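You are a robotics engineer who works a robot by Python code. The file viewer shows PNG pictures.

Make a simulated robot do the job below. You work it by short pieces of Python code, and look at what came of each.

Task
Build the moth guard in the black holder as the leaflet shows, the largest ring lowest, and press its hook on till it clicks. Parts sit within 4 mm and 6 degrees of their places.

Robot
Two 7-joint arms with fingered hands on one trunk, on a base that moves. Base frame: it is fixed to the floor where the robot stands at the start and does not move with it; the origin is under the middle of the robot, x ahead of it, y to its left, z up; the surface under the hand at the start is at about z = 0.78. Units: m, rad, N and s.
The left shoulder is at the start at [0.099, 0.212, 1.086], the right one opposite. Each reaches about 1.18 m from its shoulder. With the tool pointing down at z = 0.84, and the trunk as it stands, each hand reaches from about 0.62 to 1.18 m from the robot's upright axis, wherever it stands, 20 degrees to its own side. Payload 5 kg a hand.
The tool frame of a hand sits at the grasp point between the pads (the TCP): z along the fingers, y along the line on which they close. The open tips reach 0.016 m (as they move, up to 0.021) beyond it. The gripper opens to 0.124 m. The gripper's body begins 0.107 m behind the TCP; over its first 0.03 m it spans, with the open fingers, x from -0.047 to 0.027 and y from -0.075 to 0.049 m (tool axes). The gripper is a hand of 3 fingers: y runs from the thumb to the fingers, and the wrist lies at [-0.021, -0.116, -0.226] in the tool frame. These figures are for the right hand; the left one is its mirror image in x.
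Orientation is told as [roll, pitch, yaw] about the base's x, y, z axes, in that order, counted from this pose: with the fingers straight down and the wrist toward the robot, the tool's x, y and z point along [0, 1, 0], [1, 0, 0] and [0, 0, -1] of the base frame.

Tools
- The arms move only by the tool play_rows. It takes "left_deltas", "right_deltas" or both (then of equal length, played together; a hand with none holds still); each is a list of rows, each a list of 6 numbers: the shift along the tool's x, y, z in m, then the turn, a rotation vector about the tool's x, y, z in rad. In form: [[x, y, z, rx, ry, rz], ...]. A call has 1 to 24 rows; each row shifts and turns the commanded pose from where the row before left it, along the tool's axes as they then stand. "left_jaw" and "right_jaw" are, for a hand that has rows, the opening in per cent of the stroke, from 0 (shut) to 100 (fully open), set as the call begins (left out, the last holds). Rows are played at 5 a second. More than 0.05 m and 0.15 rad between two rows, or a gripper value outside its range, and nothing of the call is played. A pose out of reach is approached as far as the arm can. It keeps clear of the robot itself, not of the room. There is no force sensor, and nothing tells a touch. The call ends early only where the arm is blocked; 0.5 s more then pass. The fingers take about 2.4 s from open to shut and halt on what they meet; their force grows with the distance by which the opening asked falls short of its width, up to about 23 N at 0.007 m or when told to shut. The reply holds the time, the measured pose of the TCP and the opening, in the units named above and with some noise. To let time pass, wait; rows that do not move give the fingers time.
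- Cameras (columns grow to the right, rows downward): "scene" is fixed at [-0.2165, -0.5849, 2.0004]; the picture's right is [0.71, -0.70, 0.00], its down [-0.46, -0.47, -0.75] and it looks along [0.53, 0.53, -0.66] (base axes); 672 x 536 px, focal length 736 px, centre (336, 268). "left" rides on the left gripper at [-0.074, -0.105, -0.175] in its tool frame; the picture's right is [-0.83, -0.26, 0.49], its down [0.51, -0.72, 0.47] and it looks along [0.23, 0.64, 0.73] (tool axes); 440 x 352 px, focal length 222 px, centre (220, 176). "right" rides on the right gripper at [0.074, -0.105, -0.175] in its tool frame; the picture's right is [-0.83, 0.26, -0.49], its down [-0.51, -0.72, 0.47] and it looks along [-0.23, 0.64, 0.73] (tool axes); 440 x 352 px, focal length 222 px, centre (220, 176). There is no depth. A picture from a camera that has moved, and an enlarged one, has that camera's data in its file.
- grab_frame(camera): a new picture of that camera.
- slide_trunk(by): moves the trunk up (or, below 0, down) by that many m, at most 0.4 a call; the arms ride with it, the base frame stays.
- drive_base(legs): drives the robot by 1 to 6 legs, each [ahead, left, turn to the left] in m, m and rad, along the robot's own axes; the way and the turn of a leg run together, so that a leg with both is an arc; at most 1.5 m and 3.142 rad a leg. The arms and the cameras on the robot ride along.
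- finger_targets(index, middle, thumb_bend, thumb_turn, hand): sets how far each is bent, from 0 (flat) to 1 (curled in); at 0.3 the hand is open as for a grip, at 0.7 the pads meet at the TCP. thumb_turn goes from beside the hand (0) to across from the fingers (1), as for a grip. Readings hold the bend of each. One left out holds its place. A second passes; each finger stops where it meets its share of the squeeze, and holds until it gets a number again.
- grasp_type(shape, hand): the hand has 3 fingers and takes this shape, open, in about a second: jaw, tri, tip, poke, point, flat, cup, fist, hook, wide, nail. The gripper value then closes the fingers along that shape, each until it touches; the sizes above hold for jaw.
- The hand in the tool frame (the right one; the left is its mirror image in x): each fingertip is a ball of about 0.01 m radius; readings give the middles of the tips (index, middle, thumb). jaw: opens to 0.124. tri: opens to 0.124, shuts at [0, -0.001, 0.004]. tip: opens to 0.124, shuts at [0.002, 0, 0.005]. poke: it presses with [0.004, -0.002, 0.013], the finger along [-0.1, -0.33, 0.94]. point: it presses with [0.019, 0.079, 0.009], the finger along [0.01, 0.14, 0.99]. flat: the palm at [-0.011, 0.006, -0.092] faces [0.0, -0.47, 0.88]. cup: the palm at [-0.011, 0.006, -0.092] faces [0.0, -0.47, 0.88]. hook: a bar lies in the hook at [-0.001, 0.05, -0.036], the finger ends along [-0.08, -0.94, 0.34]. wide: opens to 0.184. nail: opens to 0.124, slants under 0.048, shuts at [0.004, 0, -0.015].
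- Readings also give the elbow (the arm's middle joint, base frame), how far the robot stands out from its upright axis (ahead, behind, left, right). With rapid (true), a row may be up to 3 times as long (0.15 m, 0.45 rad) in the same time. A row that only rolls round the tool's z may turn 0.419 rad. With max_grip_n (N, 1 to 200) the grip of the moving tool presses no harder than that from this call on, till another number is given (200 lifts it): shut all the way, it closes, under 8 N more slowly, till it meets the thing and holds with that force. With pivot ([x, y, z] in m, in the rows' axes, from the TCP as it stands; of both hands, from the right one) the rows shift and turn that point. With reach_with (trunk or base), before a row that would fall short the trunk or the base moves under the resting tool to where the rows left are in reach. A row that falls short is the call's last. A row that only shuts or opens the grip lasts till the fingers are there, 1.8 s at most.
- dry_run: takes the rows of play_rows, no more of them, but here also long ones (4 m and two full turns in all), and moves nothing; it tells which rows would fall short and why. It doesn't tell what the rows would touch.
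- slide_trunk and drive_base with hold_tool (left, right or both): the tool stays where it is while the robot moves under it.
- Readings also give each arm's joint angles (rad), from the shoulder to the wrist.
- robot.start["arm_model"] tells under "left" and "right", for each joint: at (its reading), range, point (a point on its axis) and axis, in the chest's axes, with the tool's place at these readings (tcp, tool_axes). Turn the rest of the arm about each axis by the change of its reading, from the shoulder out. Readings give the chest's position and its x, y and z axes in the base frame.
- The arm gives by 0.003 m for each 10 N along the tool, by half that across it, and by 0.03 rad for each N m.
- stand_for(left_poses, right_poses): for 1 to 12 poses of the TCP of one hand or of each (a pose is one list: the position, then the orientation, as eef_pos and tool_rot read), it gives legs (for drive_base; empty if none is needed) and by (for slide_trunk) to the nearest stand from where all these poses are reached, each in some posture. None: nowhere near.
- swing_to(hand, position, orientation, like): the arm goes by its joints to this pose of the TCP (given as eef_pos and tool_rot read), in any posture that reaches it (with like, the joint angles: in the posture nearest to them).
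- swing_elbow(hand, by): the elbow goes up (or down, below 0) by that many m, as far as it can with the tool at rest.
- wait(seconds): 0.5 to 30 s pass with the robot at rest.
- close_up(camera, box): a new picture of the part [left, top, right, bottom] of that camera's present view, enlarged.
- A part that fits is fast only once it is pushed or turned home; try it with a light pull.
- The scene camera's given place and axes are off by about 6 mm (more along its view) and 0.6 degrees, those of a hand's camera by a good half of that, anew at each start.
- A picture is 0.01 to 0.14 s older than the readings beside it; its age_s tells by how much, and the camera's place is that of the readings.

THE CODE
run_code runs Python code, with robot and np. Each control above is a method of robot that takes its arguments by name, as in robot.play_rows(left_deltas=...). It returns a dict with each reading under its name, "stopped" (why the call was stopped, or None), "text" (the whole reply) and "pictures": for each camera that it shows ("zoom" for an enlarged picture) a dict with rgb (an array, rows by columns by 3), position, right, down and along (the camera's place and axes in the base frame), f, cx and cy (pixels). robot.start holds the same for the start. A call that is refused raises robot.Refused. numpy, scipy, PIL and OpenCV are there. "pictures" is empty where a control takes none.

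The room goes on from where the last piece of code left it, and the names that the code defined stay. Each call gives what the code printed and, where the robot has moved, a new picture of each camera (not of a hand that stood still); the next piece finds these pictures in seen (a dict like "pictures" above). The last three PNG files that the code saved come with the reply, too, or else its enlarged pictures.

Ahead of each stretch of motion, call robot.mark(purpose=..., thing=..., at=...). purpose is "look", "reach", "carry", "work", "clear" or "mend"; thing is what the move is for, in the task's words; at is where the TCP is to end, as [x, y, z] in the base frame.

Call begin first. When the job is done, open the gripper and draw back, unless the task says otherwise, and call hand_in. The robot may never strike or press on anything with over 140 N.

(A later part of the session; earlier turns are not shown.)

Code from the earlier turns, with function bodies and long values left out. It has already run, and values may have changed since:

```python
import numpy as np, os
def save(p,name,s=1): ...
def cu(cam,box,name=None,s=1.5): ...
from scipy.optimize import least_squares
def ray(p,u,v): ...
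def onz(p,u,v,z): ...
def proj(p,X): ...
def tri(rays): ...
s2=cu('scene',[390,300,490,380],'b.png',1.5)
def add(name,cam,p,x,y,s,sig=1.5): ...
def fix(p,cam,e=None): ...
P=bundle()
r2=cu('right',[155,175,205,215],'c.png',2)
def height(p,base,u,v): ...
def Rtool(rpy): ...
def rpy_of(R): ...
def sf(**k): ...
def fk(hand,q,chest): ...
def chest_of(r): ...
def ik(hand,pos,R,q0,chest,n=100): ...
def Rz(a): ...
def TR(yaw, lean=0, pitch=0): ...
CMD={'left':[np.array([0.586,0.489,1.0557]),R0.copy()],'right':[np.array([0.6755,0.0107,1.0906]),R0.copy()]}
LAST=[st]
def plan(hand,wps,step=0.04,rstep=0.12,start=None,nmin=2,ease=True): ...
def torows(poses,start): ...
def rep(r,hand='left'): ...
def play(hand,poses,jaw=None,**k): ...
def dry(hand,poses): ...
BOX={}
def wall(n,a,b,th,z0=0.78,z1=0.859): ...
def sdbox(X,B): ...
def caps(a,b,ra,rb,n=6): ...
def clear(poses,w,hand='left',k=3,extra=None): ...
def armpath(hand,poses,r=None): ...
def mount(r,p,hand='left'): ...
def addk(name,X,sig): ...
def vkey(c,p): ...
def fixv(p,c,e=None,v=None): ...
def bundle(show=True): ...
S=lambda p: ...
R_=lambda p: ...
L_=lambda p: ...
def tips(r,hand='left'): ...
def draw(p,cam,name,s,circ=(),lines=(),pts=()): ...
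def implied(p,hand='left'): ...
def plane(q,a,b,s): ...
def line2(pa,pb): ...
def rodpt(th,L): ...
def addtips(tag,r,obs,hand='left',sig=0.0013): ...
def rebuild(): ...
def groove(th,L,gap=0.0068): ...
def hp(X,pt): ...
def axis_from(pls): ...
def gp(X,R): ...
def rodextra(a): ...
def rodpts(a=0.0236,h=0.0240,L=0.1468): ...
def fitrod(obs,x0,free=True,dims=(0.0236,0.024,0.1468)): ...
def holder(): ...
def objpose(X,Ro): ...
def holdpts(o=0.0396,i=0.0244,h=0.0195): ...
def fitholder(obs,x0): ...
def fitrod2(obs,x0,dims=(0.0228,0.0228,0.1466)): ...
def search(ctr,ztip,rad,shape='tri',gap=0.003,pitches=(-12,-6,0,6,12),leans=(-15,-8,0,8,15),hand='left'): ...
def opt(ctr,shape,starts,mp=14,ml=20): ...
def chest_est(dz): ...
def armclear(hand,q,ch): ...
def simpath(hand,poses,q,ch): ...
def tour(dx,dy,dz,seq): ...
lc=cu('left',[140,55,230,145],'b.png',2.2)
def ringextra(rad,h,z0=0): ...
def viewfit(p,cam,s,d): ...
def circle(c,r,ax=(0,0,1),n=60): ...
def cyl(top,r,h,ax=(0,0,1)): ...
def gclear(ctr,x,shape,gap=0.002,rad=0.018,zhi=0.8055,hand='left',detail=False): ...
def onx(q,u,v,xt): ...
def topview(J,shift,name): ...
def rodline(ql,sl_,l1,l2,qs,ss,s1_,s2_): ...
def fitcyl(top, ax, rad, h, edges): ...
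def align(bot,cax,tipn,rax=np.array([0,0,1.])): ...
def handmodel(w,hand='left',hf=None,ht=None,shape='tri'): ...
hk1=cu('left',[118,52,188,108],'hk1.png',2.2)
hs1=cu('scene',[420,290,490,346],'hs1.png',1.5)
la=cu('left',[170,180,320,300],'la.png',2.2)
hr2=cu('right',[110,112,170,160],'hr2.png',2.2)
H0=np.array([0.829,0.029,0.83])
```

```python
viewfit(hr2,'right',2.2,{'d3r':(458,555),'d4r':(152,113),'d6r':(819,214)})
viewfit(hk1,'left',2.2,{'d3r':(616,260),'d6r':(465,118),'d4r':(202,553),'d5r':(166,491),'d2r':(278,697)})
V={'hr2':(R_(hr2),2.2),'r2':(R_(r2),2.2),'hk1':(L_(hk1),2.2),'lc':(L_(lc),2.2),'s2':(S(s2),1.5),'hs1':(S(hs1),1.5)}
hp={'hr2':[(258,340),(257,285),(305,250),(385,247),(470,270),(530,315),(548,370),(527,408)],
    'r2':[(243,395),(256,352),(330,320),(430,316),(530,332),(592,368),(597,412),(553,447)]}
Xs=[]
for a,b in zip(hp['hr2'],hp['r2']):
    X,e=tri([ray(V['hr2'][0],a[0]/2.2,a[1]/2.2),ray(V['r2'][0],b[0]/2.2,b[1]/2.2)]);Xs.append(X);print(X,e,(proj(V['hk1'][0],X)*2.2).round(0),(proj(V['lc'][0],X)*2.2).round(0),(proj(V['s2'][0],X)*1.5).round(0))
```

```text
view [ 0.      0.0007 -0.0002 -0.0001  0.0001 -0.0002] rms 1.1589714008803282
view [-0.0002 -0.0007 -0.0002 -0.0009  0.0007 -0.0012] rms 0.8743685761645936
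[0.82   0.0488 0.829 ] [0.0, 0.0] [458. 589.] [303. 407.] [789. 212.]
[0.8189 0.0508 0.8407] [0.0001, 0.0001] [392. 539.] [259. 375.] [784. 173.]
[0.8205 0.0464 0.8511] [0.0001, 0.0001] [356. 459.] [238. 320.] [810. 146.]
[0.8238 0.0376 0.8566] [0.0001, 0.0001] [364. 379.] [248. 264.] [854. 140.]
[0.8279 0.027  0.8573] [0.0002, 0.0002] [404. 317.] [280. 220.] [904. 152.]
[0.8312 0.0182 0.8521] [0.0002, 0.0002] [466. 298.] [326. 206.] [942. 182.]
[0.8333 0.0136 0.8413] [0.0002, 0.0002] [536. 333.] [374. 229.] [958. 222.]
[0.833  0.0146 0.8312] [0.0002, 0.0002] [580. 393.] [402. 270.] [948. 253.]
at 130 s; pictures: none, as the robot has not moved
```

```python
def hookpts(R=0.0203,zc=0.057,a0=205,a1=-20,n=8,zs=0.027):
    an=np.radians(np.linspace(a0,a1,n))
    return np.array([[0,0,0.020],[0,0,zs]]+[[R*np.cos(a),0,zc+R*np.sin(a)] for a in an])
def dense(Q,k=12): return np.concatenate([np.linspace(a,b,k,endpoint=False) for a,b in zip(Q[:-1],Q[1:])]+[Q[-1:]])
def segd(uv,p):
    a,b=uv[:-1],uv[1:];t=np.clip(((p-a)*(b-a)).sum(1)/((b-a)**2).sum(1),0,1);d=p-(a+t[:,None]*(b-a));i=np.linalg.norm(d,axis=1).argmin()
    tt=(b-a)[i]/np.linalg.norm((b-a)[i]);return np.linalg.norm(d[i])*np.sign(d[i][0]*tt[1]-d[i][1]*tt[0]+1e-12)
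cl={'hk1':[(363,450),(366,385),(385,350),(408,320),(468,310),(510,326)],'lc':[(245,322),(248,272),(280,225),(327,215),(362,227)],'s2':[(790,185),(789,212),(815,243),(845,275)],
    'r2':[(290,452),(335,492)],'hr2':[(310,405),(350,443)]}
def res(x):
    Q=hookpts(*x[3:7],8,x[7])@Rz(x[2]).T+[x[0],x[1],0.781];r=[]
    for k,pts in hp.items(): r.append((proj(V[k][0],Q[2:])*V[k][1]-np.array(pts)).ravel()*0.5)
    for k,pts in cl.items():
        uv=proj(V[k][0],Q)*V[k][1]; r.append([segd(uv,np.array(p,float)) for p in pts])
    r.append((proj(V['r2'][0],Q[1])*2.2-[335,492])*0.5)
    return np.concatenate(r)
o=least_squares(res,[0.826,0.032,-69,0.0203,0.057,205,-20,0.027],x_scale=[.001,.001,1,.001,.001,1,1,.001]);print(o.x,np.sqrt(np.mean(o.fun**2)))
HX=o.x; HL=hookpts(*HX[3:7],8,HX[7]); print(HL)
def hooklines(b,Rh,hc=0.019,rc=0.011):
    return [HL@Rh.T+b,circle(b+Rh[:,2]*hc,rc,Rh[:,2]),circle(b,rc,Rh[:,2])]
HB=np.array([HX[0],HX[1],0.781]);HR=Rz(HX[2])
draw(r2,'right','v1.png',2.2,lines=hooklines(HB,HR));draw(s2,'scene','v2.png',1.5,lines=hooklines(HB,HR));draw(hs1,'scene','v3.png',1.5,lines=hooklines(HB,HR))
```

```text
[  0.8268   0.032  -68.238    0.02     0.0559 203.8035 -21.9748   0.0275] 1.8004758714485933
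[[ 0.      0.      0.02  ]
 [ 0.      0.      0.0275]
 [-0.0183  0.      0.0478]
 [-0.0198  0.      0.0588]
 [-0.0152  0.      0.0689]
 [-0.0059  0.      0.075 ]
 [ 0.0053  0.      0.0752]
 [ 0.0148  0.      0.0694]
 [ 0.0197  0.      0.0595]
 [ 0.0186  0.      0.0484]]
at 130 s; pictures: v1.png, v2.png, v3.png
```

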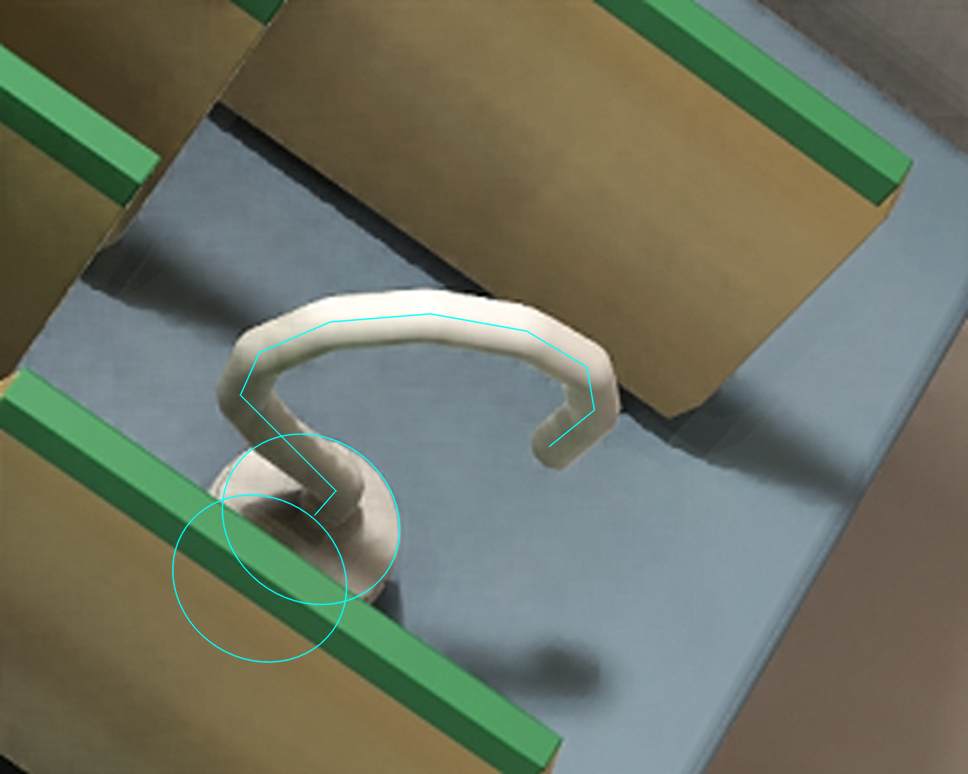

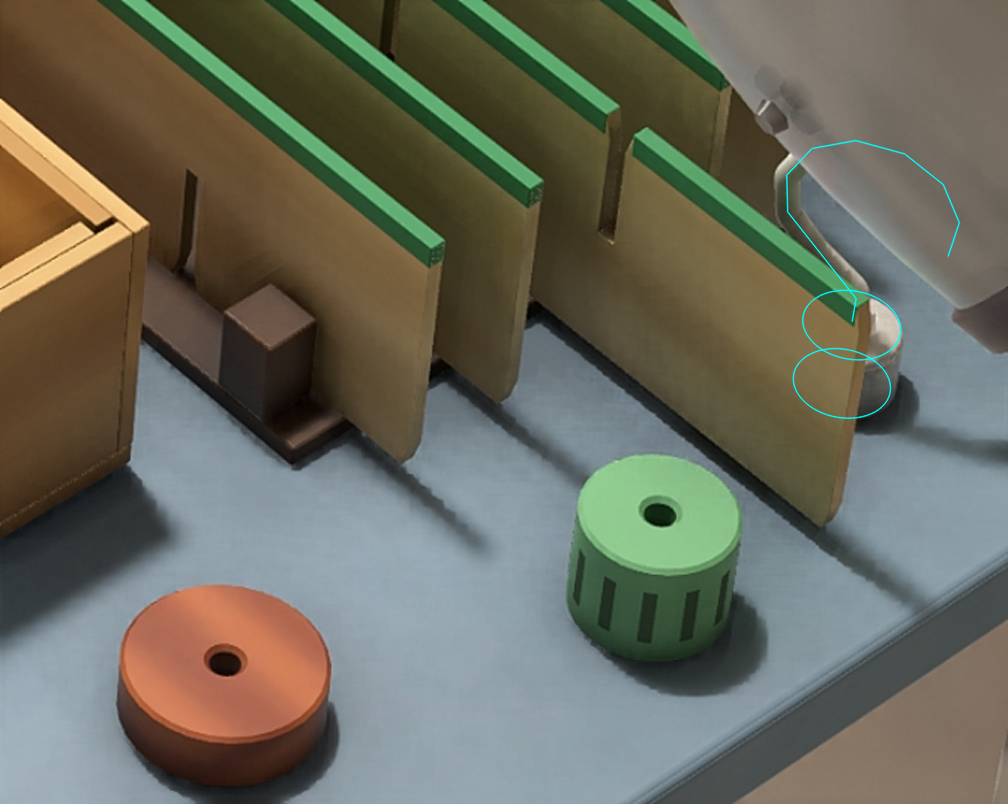

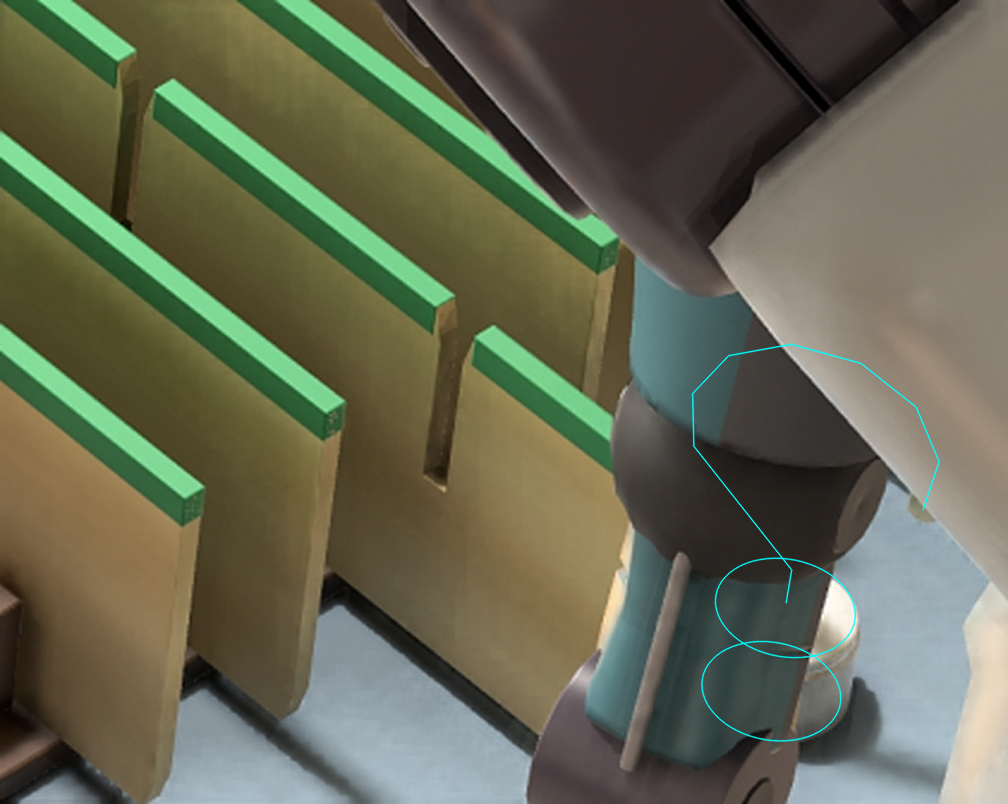

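```python
print(CMD.get('right'), LAST[-1]['right_eef_pos'],LAST[-1]['right_tool_rot'],LAST[-1]['right_joint angles'])
BOX['stack']=(np.array([0.598,0.6521,0.85]),np.eye(3),np.array([0.025,0.025,0.07]))
hookbox=BOX.pop('hook')
ch=chest_of(LAST[-1]); qr=LAST[-1]['right_joint angles']; ql_=LAST[-1]['left_joint angles']
gy=HX[2]+90; Rr=TR(gy,0,-2.5); pr=np.array([HX[0],HX[1],0.8525])
M=handmodel(0.024,'right',shape='tip'); X=M[:,:3]@Rr.T+pr
print({n:round(float((sdbox(X,B)-M[:,3]).min()),4) for n,B in BOX.items() if n[0]=='d' or n=='wall'})
SP=np.array([0.64,0.05])
for Y1 in (80,90,100,110,120):
    wps=[(np.array([0.78,0.0,0.96]),Rr),(pr+[0,0,0.04],Rr),(pr,Rr)]
    a=plan('right',wps); q1,e1,w1=simpath('right',a,qr,ch)
    R1=TR(Y1,0,-2.5)
    b=plan('right',[(pr+[0,0,0.1],Rr),(np.r_[SP,0.93],R1),(np.r_[SP,0.8525],R1)],start=(pr,Rr)); q2,e2,w2=simpath('right',b,q1,ch)
    print(Y1,q1.round(2),round(e1,4),w1,q2.round(2),round(e2,4),w2,len(b))
for Y2 in (-60,-70,-80,-90,-100):
    R2=TR(Y2,0,-1)
    a=plan('left',[(CMD['left'][0]+[0,0,0.05],CMD['left'][1]),(np.array([0.61,0.33,0.98]),TR(-55)),(np.r_[SP,0.91],R2),(np.r_[SP,0.80],R2)]); q1,e1,w1=simpath('left',a,ql_,ch)
    print(Y2,q1.round(2),round(e1,4),w1,clear(a[4:],0.045))
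```

```text
[array([ 0.5866, -0.1398,  1.0906]), array([[ 0.,  1.,  0.],
       [ 1.,  0.,  0.],
       [ 0.,  0., -1.]])] [0.5878, -0.1389, 1.0906] [0.0, -0.001, 0.0] [2.159, 0.443, -0.988, 2.012, 1.072, -2.011, 1.272]
{'d1': 0.0722, 'd2': 0.0541, 'd3': -0.0035, 'd4': 0.0281, 'd5': 0.0137, 'd6': 0.0113, 'dr0': 0.438, 'dr1': 0.1351, 'dr2': 0.14, 'dr3': 0.267, 'wall': 0.0869}
80 [ 1.96  0.14 -1.22  1.28  0.81 -1.26  0.7 ] 0.0002 (0.174, 'd3') [ 1.85  0.27 -1.13  1.61  1.36 -1.23 -0.19] 0.0001 (0.185, 'wall') 15
90 [ 1.96  0.14 -1.22  1.28  0.81 -1.26  0.7 ] 0.0002 (0.174, 'd3') [ 1.85  0.24 -1.11  1.54  1.47 -1.28 -0.42] 0.0001 (0.183, 'wall') 17
100 [ 1.96  0.14 -1.22  1.28  0.81 -1.26  0.7 ] 0.0002 (0.174, 'd3') [ 1.85  0.21 -1.09  1.46  1.57 -1.35 -0.62] 0.0001 (0.181, 'wall') 18
110 [ 1.96  0.14 -1.22  1.28  0.81 -1.26  0.7 ] 0.0002 (0.174, 'd3') [ 1.86  0.17 -1.08  1.38  1.64 -1.44 -0.82] 0.0001 (0.178, 'wall') 20
120 [ 1.96  0.14 -1.22  1.28  0.81 -1.26  0.7 ] 0.0002 (0.174, 'd3') [ 1.87  0.13 -1.07  1.3   1.71 -1.53 -1.  ] 0.0001 (0.175, 'wall') 21
-60 [-0.58  2.16  0.97  1.88  1.92 -0.59 -0.39] 0.0 (0.11, 'dr2') [('table', (0.0049, 18, [0.0, -0.033, 0.003])), ('dr2', (0.0295, 18, [0.0, -0.051, -0.061])), ('rod', (0.0398, 0, [0.0, -0.033, 0.003]))]
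-70 [-0.64  2.17  1.03  1.82  2.1  -0.68 -0.69] 0.0 (0.11, 'dr2') [('table', (0.0049, 18, [0.0, -0.033, 0.003])), ('dr2', (0.0247, 18, [0.0, -0.051, -0.061])), ('rod', (0.0398, 0, [0.0, -0.033, 0.003]))]
-80 [-0.68  2.19  1.08  1.76  2.22 -0.79 -0.94] 0.0 (0.111, 'dr2') [('table', (0.0049, 18, [0.0, -0.033, 0.003])), ('dr2', (0.0213, 18, [0.0, -0.051, -0.061])), ('rod', (0.0398, 0, [0.0, -0.033, 0.003]))]
-90 [-0.71  2.22  1.11  1.7   2.3  -0.91 -1.14] 0.0 (0.111, 'dr2') [('table', (0.0049, 18, [0.0, -0.033, 0.003])), ('dr2', (0.0194, 18, [0.0, -0.051, -0.061])), ('dr1', (0.0347, 18, [0.0, -0.051, -0.061]))]
-100 [-0.73  2.26  1.14  1.63  2.36 -1.03 -1.32] 0.0001 (0.111, 'dr1') [('table', (0.0049, 18, [0.0, -0.033, 0.003])), ('dr2', (0.0191, 18, [0.0, -0.051, -0.061])), ('dr1', (0.0279, 18, [0.0, -0.051, -0.061]))]
at 130 s; pictures: none, as the robot has not moved
```

```python
WT=np.array([HX[0],HX[1],0.8561])
def pinchpose(yaw,pitch,below,dy=0):
    R=TR(yaw,0,pitch); c=WT-[0,0,below]+Rz(yaw)@[dy,0,0]
    return c-R@[0.001,-0.0005,0.0044],R
for w in (0.016,0.02):
  for yaw in (gy,gy+8):
    for pitch in (0,6,10):
      for below in (0.004,0.006):
        p,R=pinchpose(yaw,pitch,below,0.001)
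        M=handmodel(w,'right',shape='tip'); X=M[:,:3]@R.T+p
        print(w,round(yaw),pitch,below,{n:round(float((sdbox(X,BOX[n])-M[:,3]).min())*1000,1) for n in ('d3','d4','d5','d6')})
```

```text
0.016 22 0 0.004 {'d3': 3.4, 'd4': 28.5, 'd5': 15.7, 'd6': 12.6}
0.016 22 0 0.006 {'d3': 1.9, 'd4': 28.5, 'd5': 15.1, 'd6': 11.9}
0.016 22 6 0.004 {'d3': 6.3, 'd4': 28.4, 'd5': 14.4, 'd6': 10.4}
0.016 22 6 0.006 {'d3': 5.3, 'd4': 28.4, 'd5': 13.7, 'd6': 9.7}
0.016 22 10 0.004 {'d3': 8.1, 'd4': 28.4, 'd5': 13.4, 'd6': 8.7}
0.016 22 10 0.006 {'d3': 7.0, 'd4': 28.4, 'd5': 12.8, 'd6': 8.0}
0.016 30 0 0.004 {'d3': 5.0, 'd4': 25.8, 'd5': 11.9, 'd6': 14.8}
0.016 30 0 0.006 {'d3': 3.7, 'd4': 25.8, 'd5': 11.2, 'd6': 14.1}
0.016 30 6 0.004 {'d3': 8.0, 'd4': 25.8, 'd5': 10.2, 'd6': 12.8}
0.016 30 6 0.006 {'d3': 7.0, 'd4': 25.8, 'd5': 9.3, 'd6': 12.2}
0.016 30 10 0.004 {'d3': 9.7, 'd4': 25.8, 'd5': 8.8, 'd6': 11.3}
0.016 30 10 0.006 {'d3': 8.7, 'd4': 25.8, 'd5': 8.1, 'd6': 10.7}
0.02 22 0 0.004 {'d3': 2.8, 'd4': 28.9, 'd5': 15.4, 'd6': 11.4}
0.02 22 0 0.006 {'d3': 1.2, 'd4': 28.9, 'd5': 14.7, 'd6': 10.6}
0.02 22 6 0.004 {'d3': 5.4, 'd4': 28.8, 'd5': 14.1, 'd6': 9.1}
0.02 22 6 0.006 {'d3': 4.3, 'd4': 28.8, 'd5': 13.5, 'd6': 8.5}
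0.02 22 10 0.004 {'d3': 7.3, 'd4': 28.8, 'd5': 13.3, 'd6': 7.5}
0.02 22 10 0.006 {'d3': 6.1, 'd4': 28.8, 'd5': 12.7, 'd6': 6.8}
0.02 30 0 0.004 {'d3': 4.4, 'd4': 26.0, 'd5': 11.3, 'd6': 13.7}
0.02 30 0 0.006 {'d3': 3.0, 'd4': 26.0, 'd5': 10.5, 'd6': 13.0}
0.02 30 6 0.004 {'d3': 7.1, 'd4': 26.0, 'd5': 9.6, 'd6': 11.6}
0.02 30 6 0.006 {'d3': 6.1, 'd4': 26.0, 'd5': 8.9, 'd6': 11.1}
0.02 30 10 0.004 {'d3': 8.9, 'd4': 25.9, 'd5': 8.4, 'd6': 10.2}
0.02 30 10 0.006 {'d3': 7.8, 'd4': 25.9, 'd5': 7.7, 'd6': 9.5}
at 130 s; pictures: none, as the robot has not moved
```

```python
def play2(pl_,pr_,lj=None,rj=None,**k):
    n=max(len(pl_),len(pr_)); pl_=list(pl_)+[pl_[-1]]*(n-len(pl_)); pr_=list(pr_)+[pr_[-1]]*(n-len(pr_))
    a=dict(left_deltas=torows(pl_,CMD['left']),right_deltas=torows(pr_,CMD['right']))
    if lj is not None: a['left_jaw']=lj
    if rj is not None: a['right_jaw']=rj
    r=robot.play_rows(**a,**k); CMD['left']=[np.array(x) for x in pl_[-1]];CMD['right']=[np.array(x) for x in pr_[-1]];LAST.append(r)
    if r['stopped']: print(r['text'])
    rep(r,'left');rep(r,'right');return r
def camof(hand,p,R):
    q=la if hand=='left' else hr2
    sg=1 if hand=='left' else -1
    return dict(position=p+R@[-0.074*sg,-0.105,-0.175],right=R@[-0.83,-0.26*sg,0.49*sg],down=R@[0.51*sg,-0.72,0.47],along=R@[0.23*sg,0.64,0.73],f=222,cx=220,cy=176)
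for pw in ([0.62,0.30,0.98],[0.63,0.27,0.96]):
  for yw in (-35,-45,-55):
    c=camof('left',np.array(pw),TR(yw)); print(pw,yw,proj(c,WT).round(0),proj(c,np.r_[SP,0.80]).round(0),proj(c,np.r_[SP,0.86]).round(0))
pp,Rp=pinchpose(25,7,0.0055,0.001); print(pp)
a=plan('right',[(np.array([0.79,0.005,0.965]),Rp),(pp+[0,0,0.033],Rp)]); print(len(a)); dry('right',a)
print(simpath('right',a,qr,ch)); print(clear(a,0.02,'right'))
```

```text
[0.62, 0.3, 0.98] -35 [246.  93.] [333. 129.] [329. 106.]
[0.62, 0.3, 0.98] -45 [223. 105.] [308. 129.] [302. 107.]
[0.62, 0.3, 0.98] -55 [202. 120.] [286. 131.] [277. 111.]
[0.63, 0.27, 0.96] -35 [239.  97.] [330. 137.] [325. 113.]
[0.63, 0.27, 0.96] -45 [216. 110.] [307. 135.] [299. 113.]
[0.63, 0.27, 0.96] -55 [196. 124.] [286. 137.] [276. 116.]
[0.8291 0.032  0.8549]
12
every row is in reach
right fingertips at the last pose, as now bent (base frame): [[0.89, 0.071, 0.876], [0.901, 0.048, 0.875], [0.765, 0.003, 0.895]]
(array([ 2.041 ,  0.0627, -1.1803,  1.1008,  0.9869, -1.3727,  0.52  ]), np.float64(0.00012596968244886546), (0.149, 'wall'))
[('d5', (0.0218, 11, [0.012, 0.02, 0.005])), ('d6', (0.0244, 11, [-0.012, 0.025, 0.0])), ('d4', (0.026, 11, [0.012, 0.02, 0.005]))]
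at 130 s; pictures: scene
```

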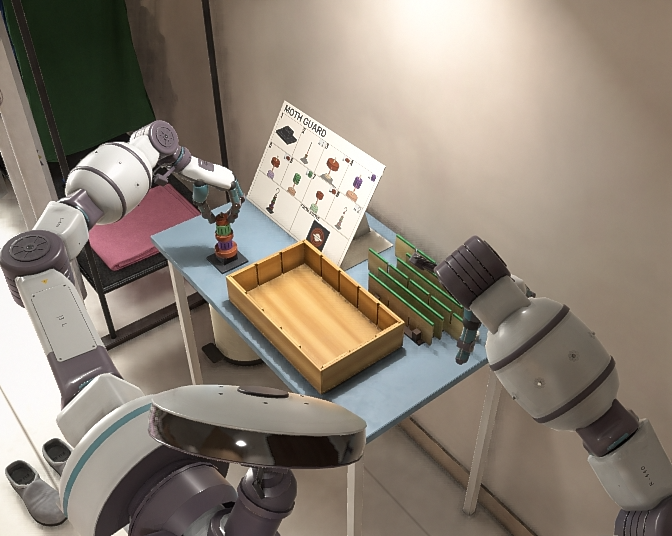

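```python
p0,Rn=CMD['left']
robot.mark(purpose='clear',thing='smallest ring',at=(p0+[0,0,0.04]).tolist())
r=play('left',[(p0,Rn)]*2+[(p0+[0,0,0.015],Rn),(p0+[0,0,0.04],Rn)],jaw=37)
robot.mark(purpose='reach',thing='hook',at=pp.tolist())
r=robot.grasp_type(shape='tip',hand='right'); LAST.append(r); rep(r,'right')
b=plan('left',[(np.array([0.605,0.55,0.985]),TR(-35,0,-1)),(np.array([0.63,0.28,0.97]),TR(-42,0,-1))])
a=plan('right',[(np.array([0.79,0.005,0.965]),Rp),(pp+[0,0,0.033],Rp)])
print(len(a),len(b),clear(b,0.046))
r=play2(b,a,rj=15)
ra=cu('right',[130,150,290,278],'ra.png',2.2); la=cu('left',[190,70,270,134],'la.png',2.2); sa=cu('scene',[180,190,280,270],'sa.png',1.5)
```

```text
t 132.1 stop None pos [0.5995, 0.6518, 0.9609] cmd [0.6006 0.6508 0.9612] rot err [-0.001   0.0079 -0.0023] w 0.0446
 tips [[-0.0126, 0.0322, 0.0048], [0.013, 0.0329, 0.0049], [-0.0006, -0.0346, 0.0043]] bend [0.55, 0.55, 0.56, 1.0] 
 q [-0.346, 1.728, 1.052, 1.035, 2.187, -1.255, -1.026] elbow [0.1068, 0.5264, 1.1296] chest [-0.006, -0.1498, 1.099]
t 133.0 stop None pos [0.5878, -0.139, 1.0907] cmd [ 0.5866 -0.1398  1.0906] rot err [-0.001  0.     0.   ] w 0.1166
 tips [[-0.0003, 0.0701, 0.0024], [-0.0134, -0.0043, -0.0505], [-0.0006, -0.073, 0.0022]] bend [0.31, 0.9, 0.3, 0.97] 
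 q [2.159, 0.443, -0.988, 2.012, 1.072, -2.011, 1.272] elbow [0.4574, -0.5395, 1.0875] chest [-0.006, -0.1497, 1.099]
12 12 [('rod', (0.0226, 0, [0.0, -0.034, 0.003])), ('stack', (0.0299, 0, [0.0, -0.034, 0.003])), ('dr1', (0.1052, 11, [0.012, 0.032, 0.005]))]
t 136.0 stop None pos [0.63, 0.2816, 0.9693] cmd [0.63 0.28 0.97] rot err [-0.0005  0.0011 -0.008 ] w 0.0446
 tips [[-0.0126, 0.0322, 0.0048], [0.013, 0.0329, 0.0049], [-0.0006, -0.0346, 0.0043]] bend [0.55, 0.55, 0.56, 1.0] 
 q [-0.333, 1.805, 1.089, 1.775, 1.948, -1.025, -0.372] elbow [0.1351, 0.5183, 1.1529] chest [-0.0059, -0.1503, 1.096]
t 136.0 stop None pos [0.8293, 0.0338, 0.8903] cmd [0.8291 0.032  0.8879] rot err [ 0.0038 -0.0061 -0.0007] w 0.0194
 tips [[0.0012, 0.0192, 0.0045], [-0.0133, -0.0048, -0.0571], [0.0001, -0.0207, 0.0021]] bend [0.63, 0.93, 0.64, 1.0] 
 q [2.119, 0.079, -1.311, 1.089, 1.105, -1.311, 0.553] elbow [0.489, -0.3648, 1.0553] chest [-0.0059, -0.1503, 1.096]
at 136 s; pictures: scene, right, left, ra.png, la.png, sa.png
```

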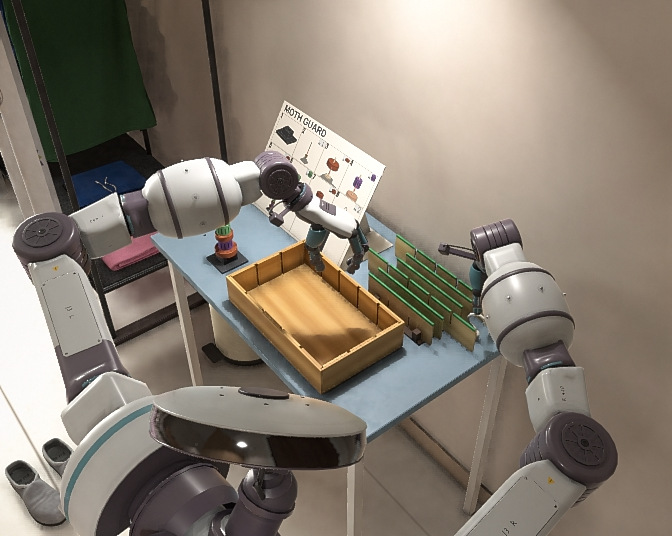

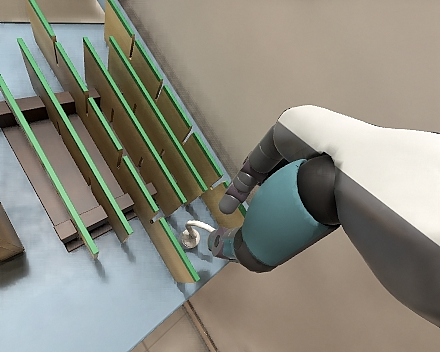

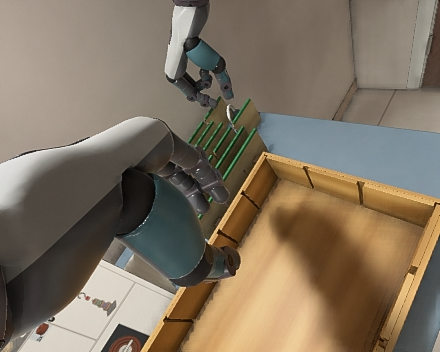

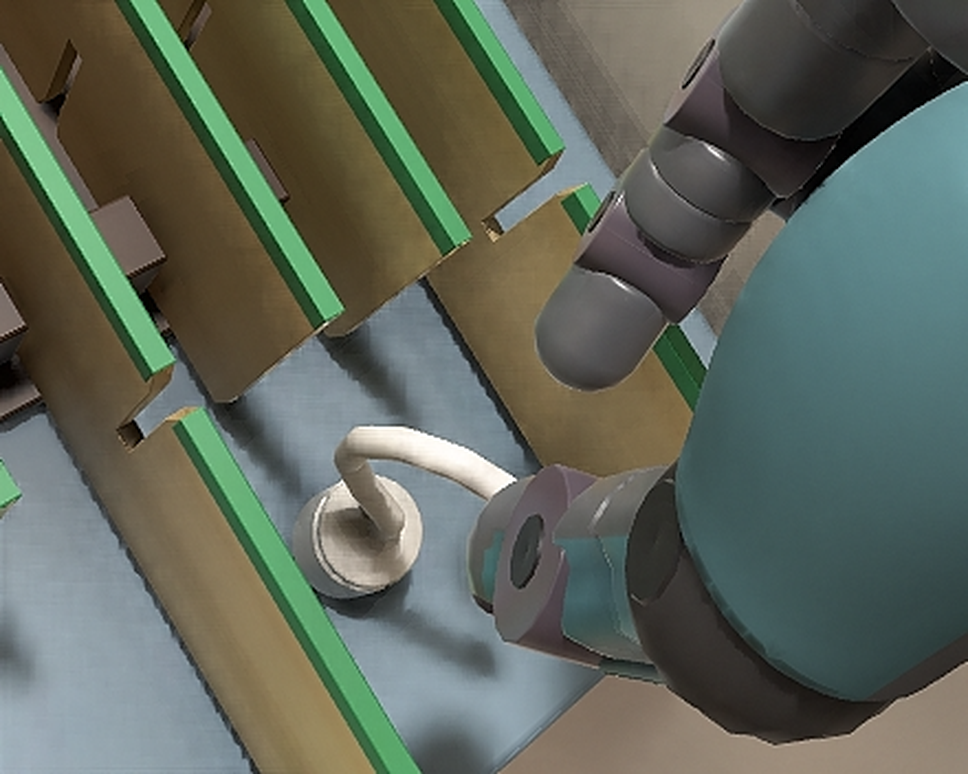

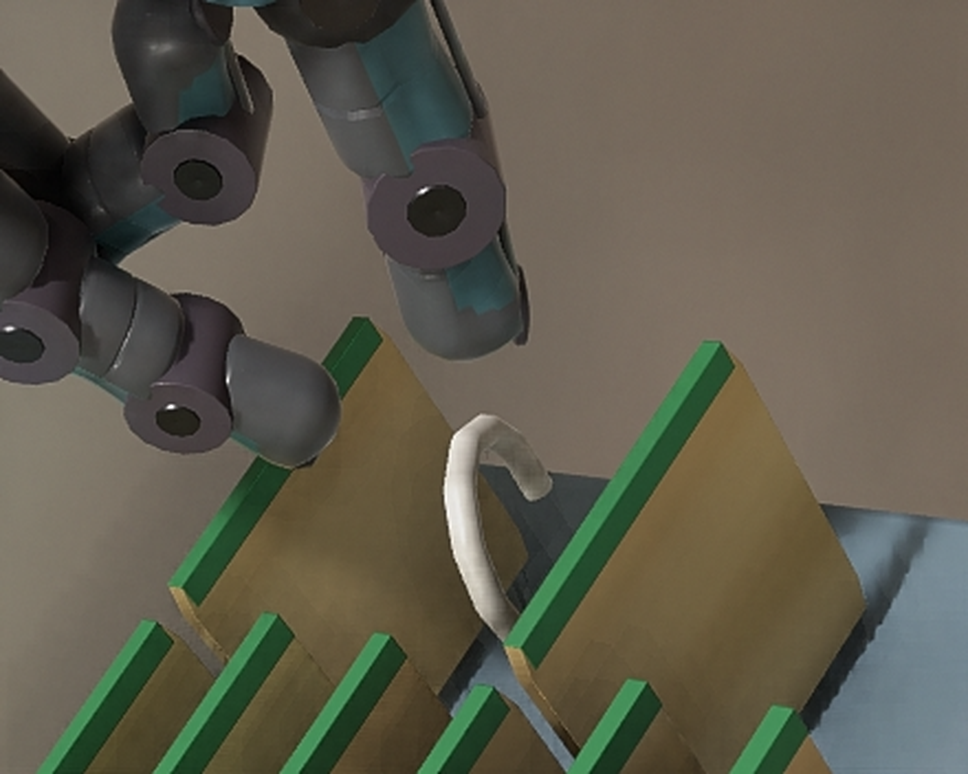

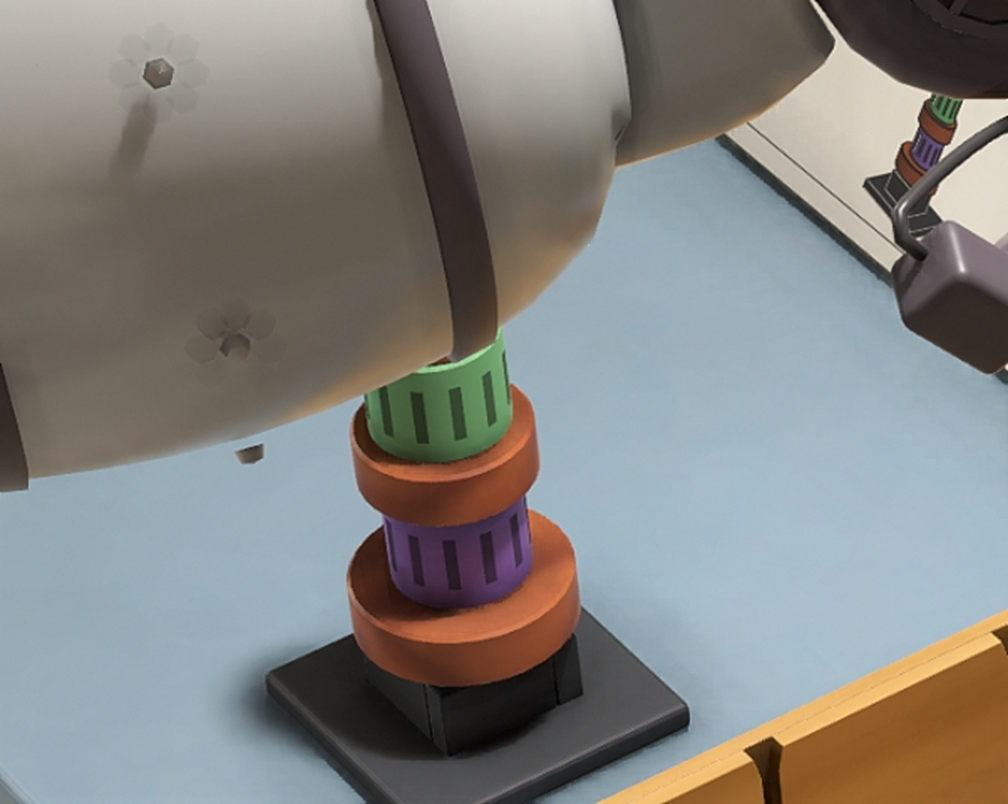

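```python
for nm,p,cam,s in (('ra',ra,'right',2.2),('la',la,'left',2.2)):
    q=fixv(p,cam); print(nm,{n:(proj(q,P[n])*s).round(0).tolist() for n in ('d1r','d2r','d3r','d4r','d5r','d6r')}, (proj(q,HL[[1,3,5,6,9]]@HR.T+HB)*s).round(0).tolist())
```

```text
ra {'d1r': [-198.0, 615.0], 'd2r': [11.0, 495.0], 'd3r': [416.0, 780.0], 'd4r': [337.0, 312.0], 'd5r': [466.0, 237.0], 'd6r': [769.0, 476.0]} [[391.0, 518.0], [364.0, 437.0], [463.0, 459.0], [515.0, 491.0], [510.0, 549.0]]
la {'d1r': [782.0, 712.0], 'd2r': [637.0, 686.0], 'd3r': [712.0, 347.0], 'd4r': [385.0, 639.0], 'd5r': [271.0, 619.0], 'd6r': [361.0, 323.0]} [[577.0, 639.0], [491.0, 608.0], [459.0, 493.0], [466.0, 448.0], [540.0, 497.0]]
at 136 s; pictures: none, as the robot has not moved
```

```python
viewfit(la,'left',2.2,{'d1r':(782,709),'d2r':(637,683),'d3r':(713,344),'d4r':(382,636),'d5r':(270,616),'d6r':(361,320)})
viewfit(ra,'right',2.2,{'d2r':(12,497),'d4r':(334,316),'d5r':(461,244),tuple(HB+[0,0,0.0275]):(389,522)})
ql,qr_=L_(la),R_(ra)
Ti,e=tri([ray(ql,286/2.2,408/2.2),ray(qr_,593/2.2,332/2.2)]);print('index',Ti,e)
Tt,e=tri([ray(ql,461/2.2,300/2.2),ray(qr_,528/2.2,545/2.2)]);print('thumb',Tt,e)
tr=tips(LAST[-1],'right');print(tr)
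print('rel hook frame',(Ti-WT)@HR,(Tt-WT)@HR,(tr[0]-WT)@HR,(tr[2]-WT)@HR)
draw(la,'left','la.png',2.2,lines=hooklines(HB,HR,0.018,0.012),circ=[(tr[0],0.0095),(tr[2],0.0105)])
draw(ra,'right','ra.png',2.2,lines=hooklines(HB,HR,0.018,0.012),circ=[(tr[0],0.0095),(tr[2],0.0105)])
```

```text
view [ 0.0002  0.     -0.0006 -0.0001  0.0003  0.0003] rms 0.8632618325422822
view [ 0.      0.0003  0.0019  0.0002 -0.0004  0.0006] rms 1.4177569710922024
index [0.8461 0.0422 0.8824] [0.0001, 0.0001]
thumb [0.8092 0.0262 0.8901] [0.0002, 0.0002]
[[0.8455 0.0427 0.8834]
 [0.837  0.0231 0.9476]
 [0.8104 0.0251 0.8908]]
rel hook frame [-0.0023  0.0217  0.0263] [-0.0011 -0.0185  0.034 ] [-0.0029  0.0214  0.0273] [ 0.0004 -0.0178  0.0347]
at 136 s; pictures: la.png, ra.png
```

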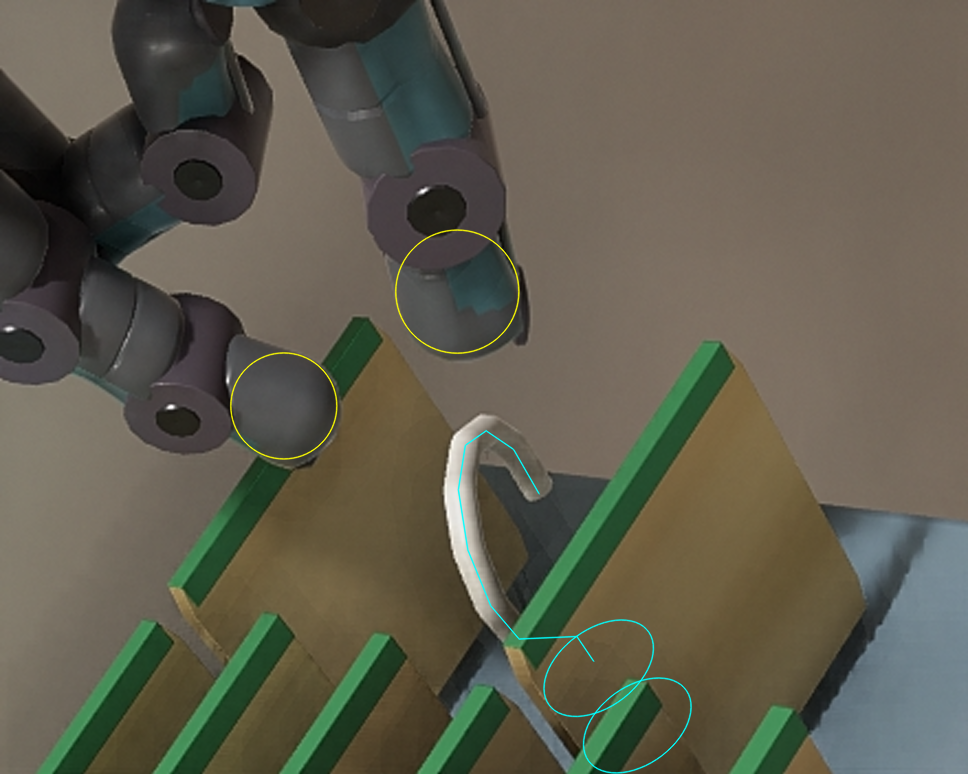

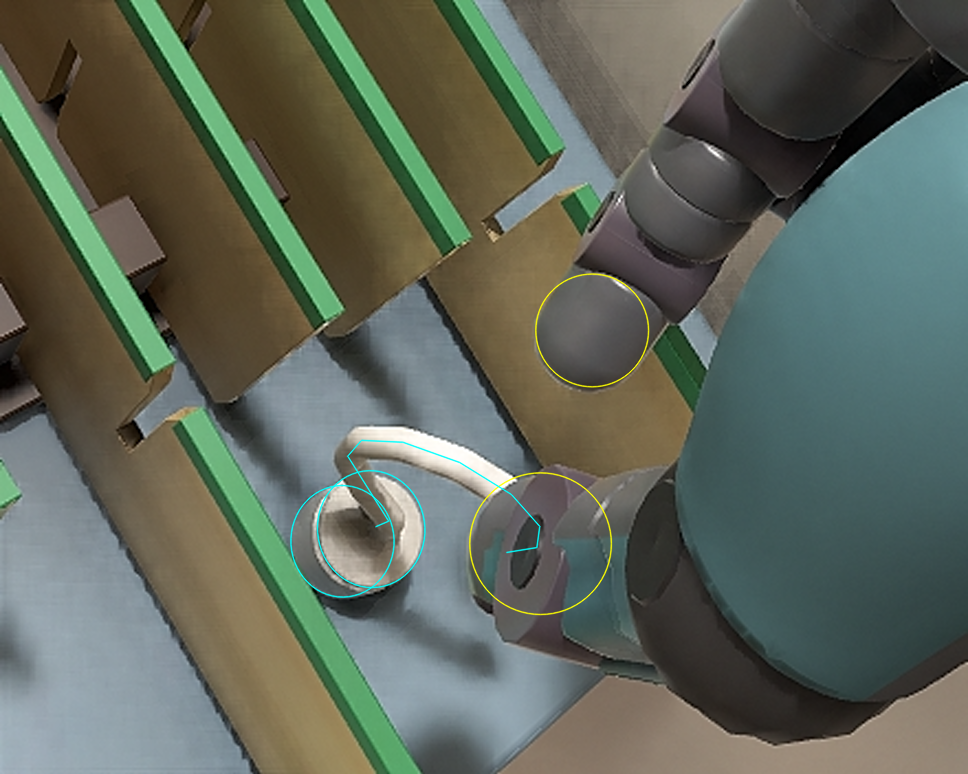

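```python
p0,Rp=CMD['right']; pe=p0+HR@[0.001,-0.0007,0]+[0,0,-0.0355]
r=play('right',plan('right',[(pe,Rp)],step=0.013))
ra=cu('right',[150,170,290,282],'ra.png',2.2); la=cu('left',[190,70,270,134],'la.png',2.2)
print((tips(r,'right')-WT)@HR)
```

```text
t 137.3 stop None pos [0.8294, 0.032, 0.8543] cmd [0.8288 0.0308 0.8524] rot err [ 0.0038 -0.0028  0.0013] w 0.0194
 tips [[0.0012, 0.0192, 0.0045], [-0.0133, -0.0048, -0.0571], [0.0001, -0.0207, 0.0021]] bend [0.63, 0.93, 0.64, 1.0] 
 q [2.082, 0.089, -1.337, 1.1, 1.086, -1.271, 0.569] elbow [0.4875, -0.3695, 1.0363] chest [-0.006, -0.1504, 1.0965]
[[-0.0012  0.0208 -0.0087]
 [ 0.014   0.0056  0.0555]
 [ 0.002  -0.0184 -0.0013]]
at 137 s; pictures: scene, right, ra.png, la.png
```

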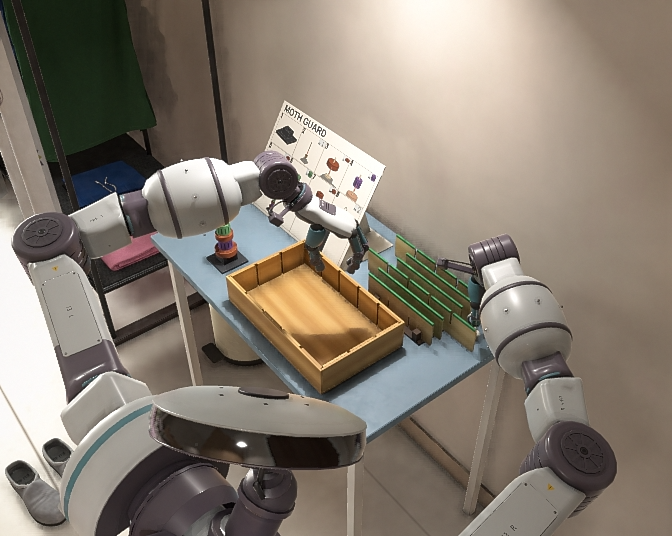

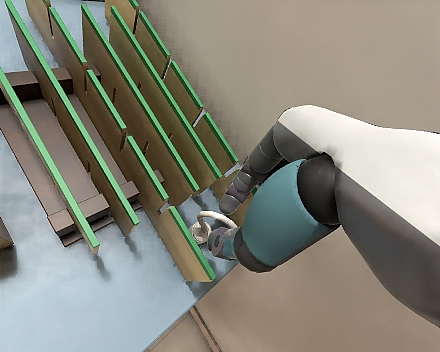

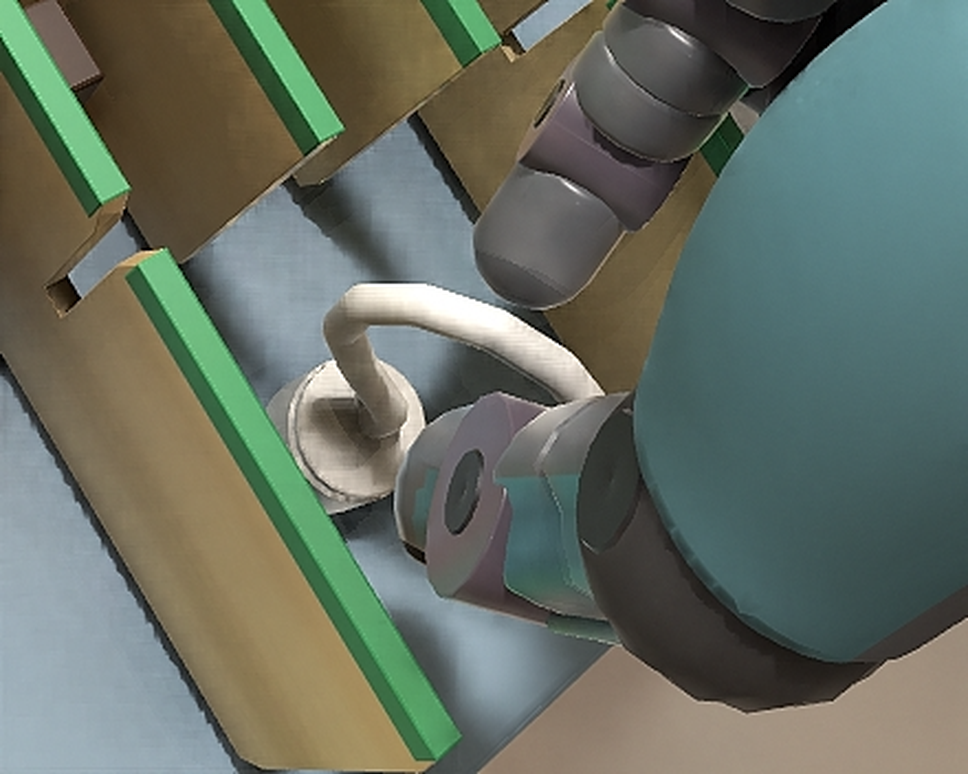

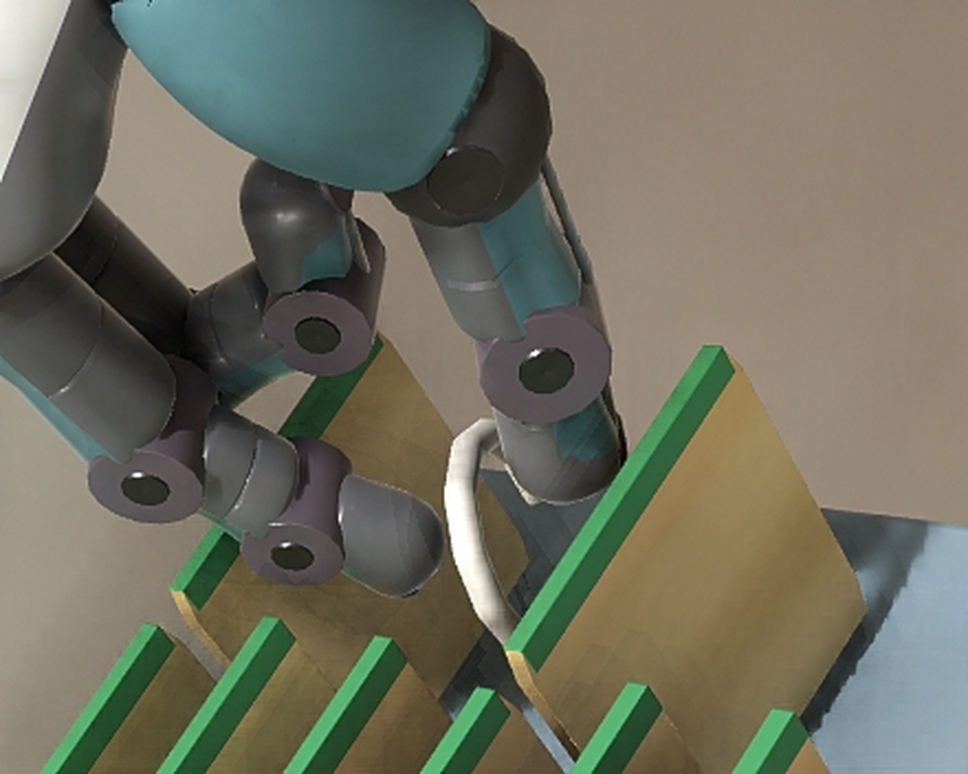

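```python
p0,Rp=CMD['right']; pe=p0+[0,0,-0.0015]
r=play('right',[(pe,Rp)]*4,jaw=0,max_grip_n=4)
ra=cu('right',[150,170,290,282],'ra.png',2.2); la=cu('left',[190,70,270,134],'la.png',2.2)
print((tips(r,'right')-WT)@HR)
```

```text
t 138.5 stop None pos [0.8287, 0.0305, 0.8512] cmd [0.8288 0.0308 0.8509] rot err [ 0.0038 -0.0028  0.0013] w 0.0
 tips [[0.0036, 0.0082, 0.0059], [-0.0133, -0.0048, -0.0571], [-0.0003, -0.01, 0.0041]] bend [0.68, 0.93, 0.7, 1.0] 
 q [2.08, 0.089, -1.337, 1.101, 1.082, -1.269, 0.569] elbow [0.4896, -0.3696, 1.0345] chest [-0.0058, -0.1503, 1.0965]
[[-0.0019  0.0084 -0.0118]
 [ 0.0151  0.0043  0.0524]
 [ 0.003  -0.0092 -0.0077]]
at 139 s; pictures: scene, right, ra.png, la.png
```

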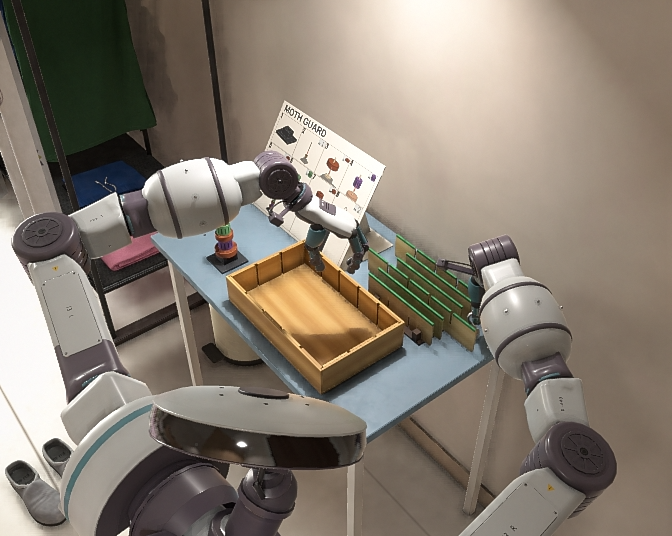

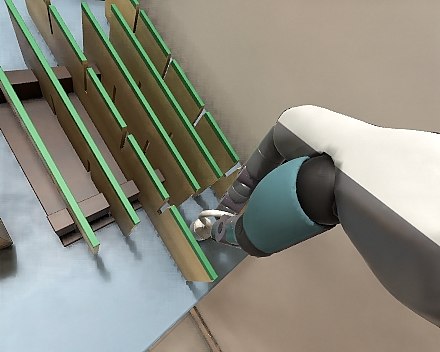

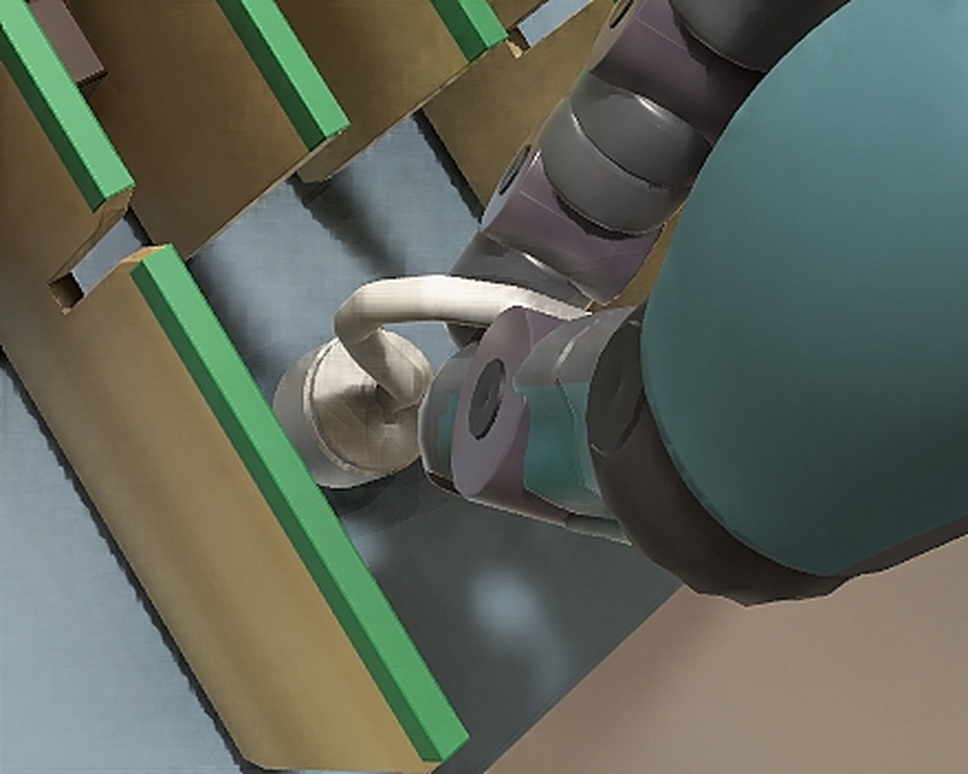

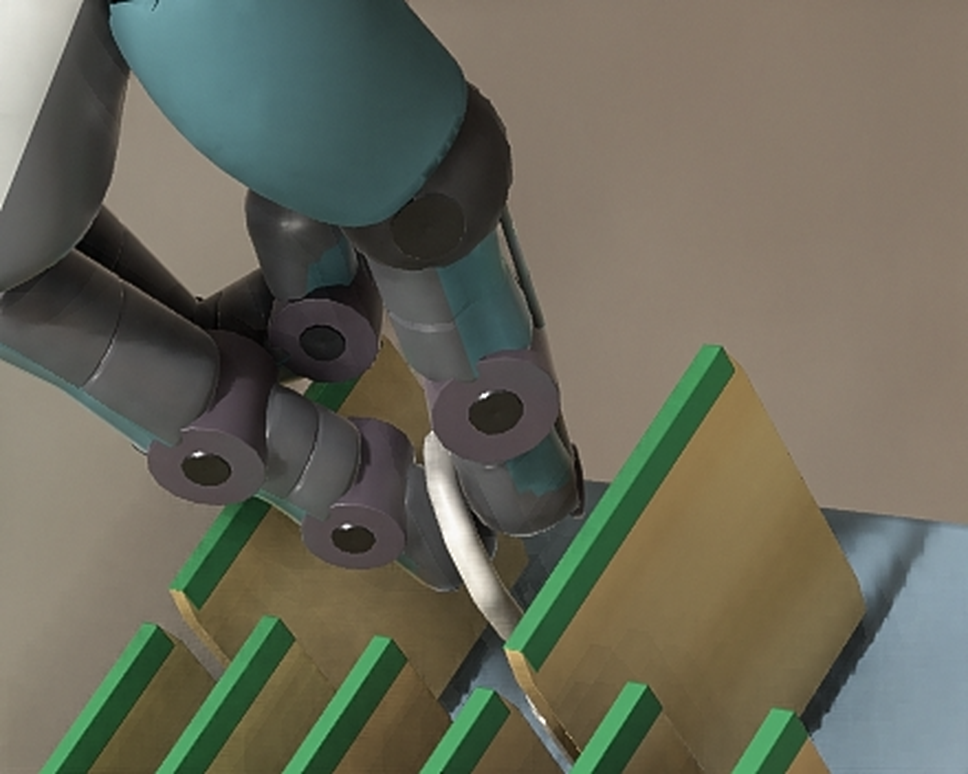

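```python
robot.mark(purpose='carry',thing='hook',at=[0.64,0.05,0.851])
p0,Rp=CMD['right']
poses=[]
for dz,pt in ((0.003,7),(0.009,7),(0.019,6),(0.033,4),(0.050,2),(0.067,0),(0.081,-2),(0.091,-3),(0.096,-3)):
    poses.append((p0+[0,0,dz],TR(25,0,pt)))
r=play('right',poses)
ra=cu('right',[150,170,290,282],'ra.png',2.2); la=cu('left',[170,45,270,125],'la.png',2.2)
```

```text
t 140.8 stop None pos [0.8289, 0.0318, 0.9471] cmd [0.8288 0.0308 0.9469] rot err [ 0.0014 -0.003  -0.0007] w 0.0
 tips [[0.0043, 0.0055, 0.0055], [-0.0132, -0.004, -0.0657], [-0.0001, -0.0087, 0.0029]] bend [0.7, 0.98, 0.7, 1.0] 
 q [2.138, 0.157, -1.286, 1.258, 1.007, -1.248, 0.656] elbow [0.4894, -0.4023, 1.0646] chest [-0.0068, -0.1509, 1.0991]
at 141 s; pictures: scene, right, ra.png, la.png
```

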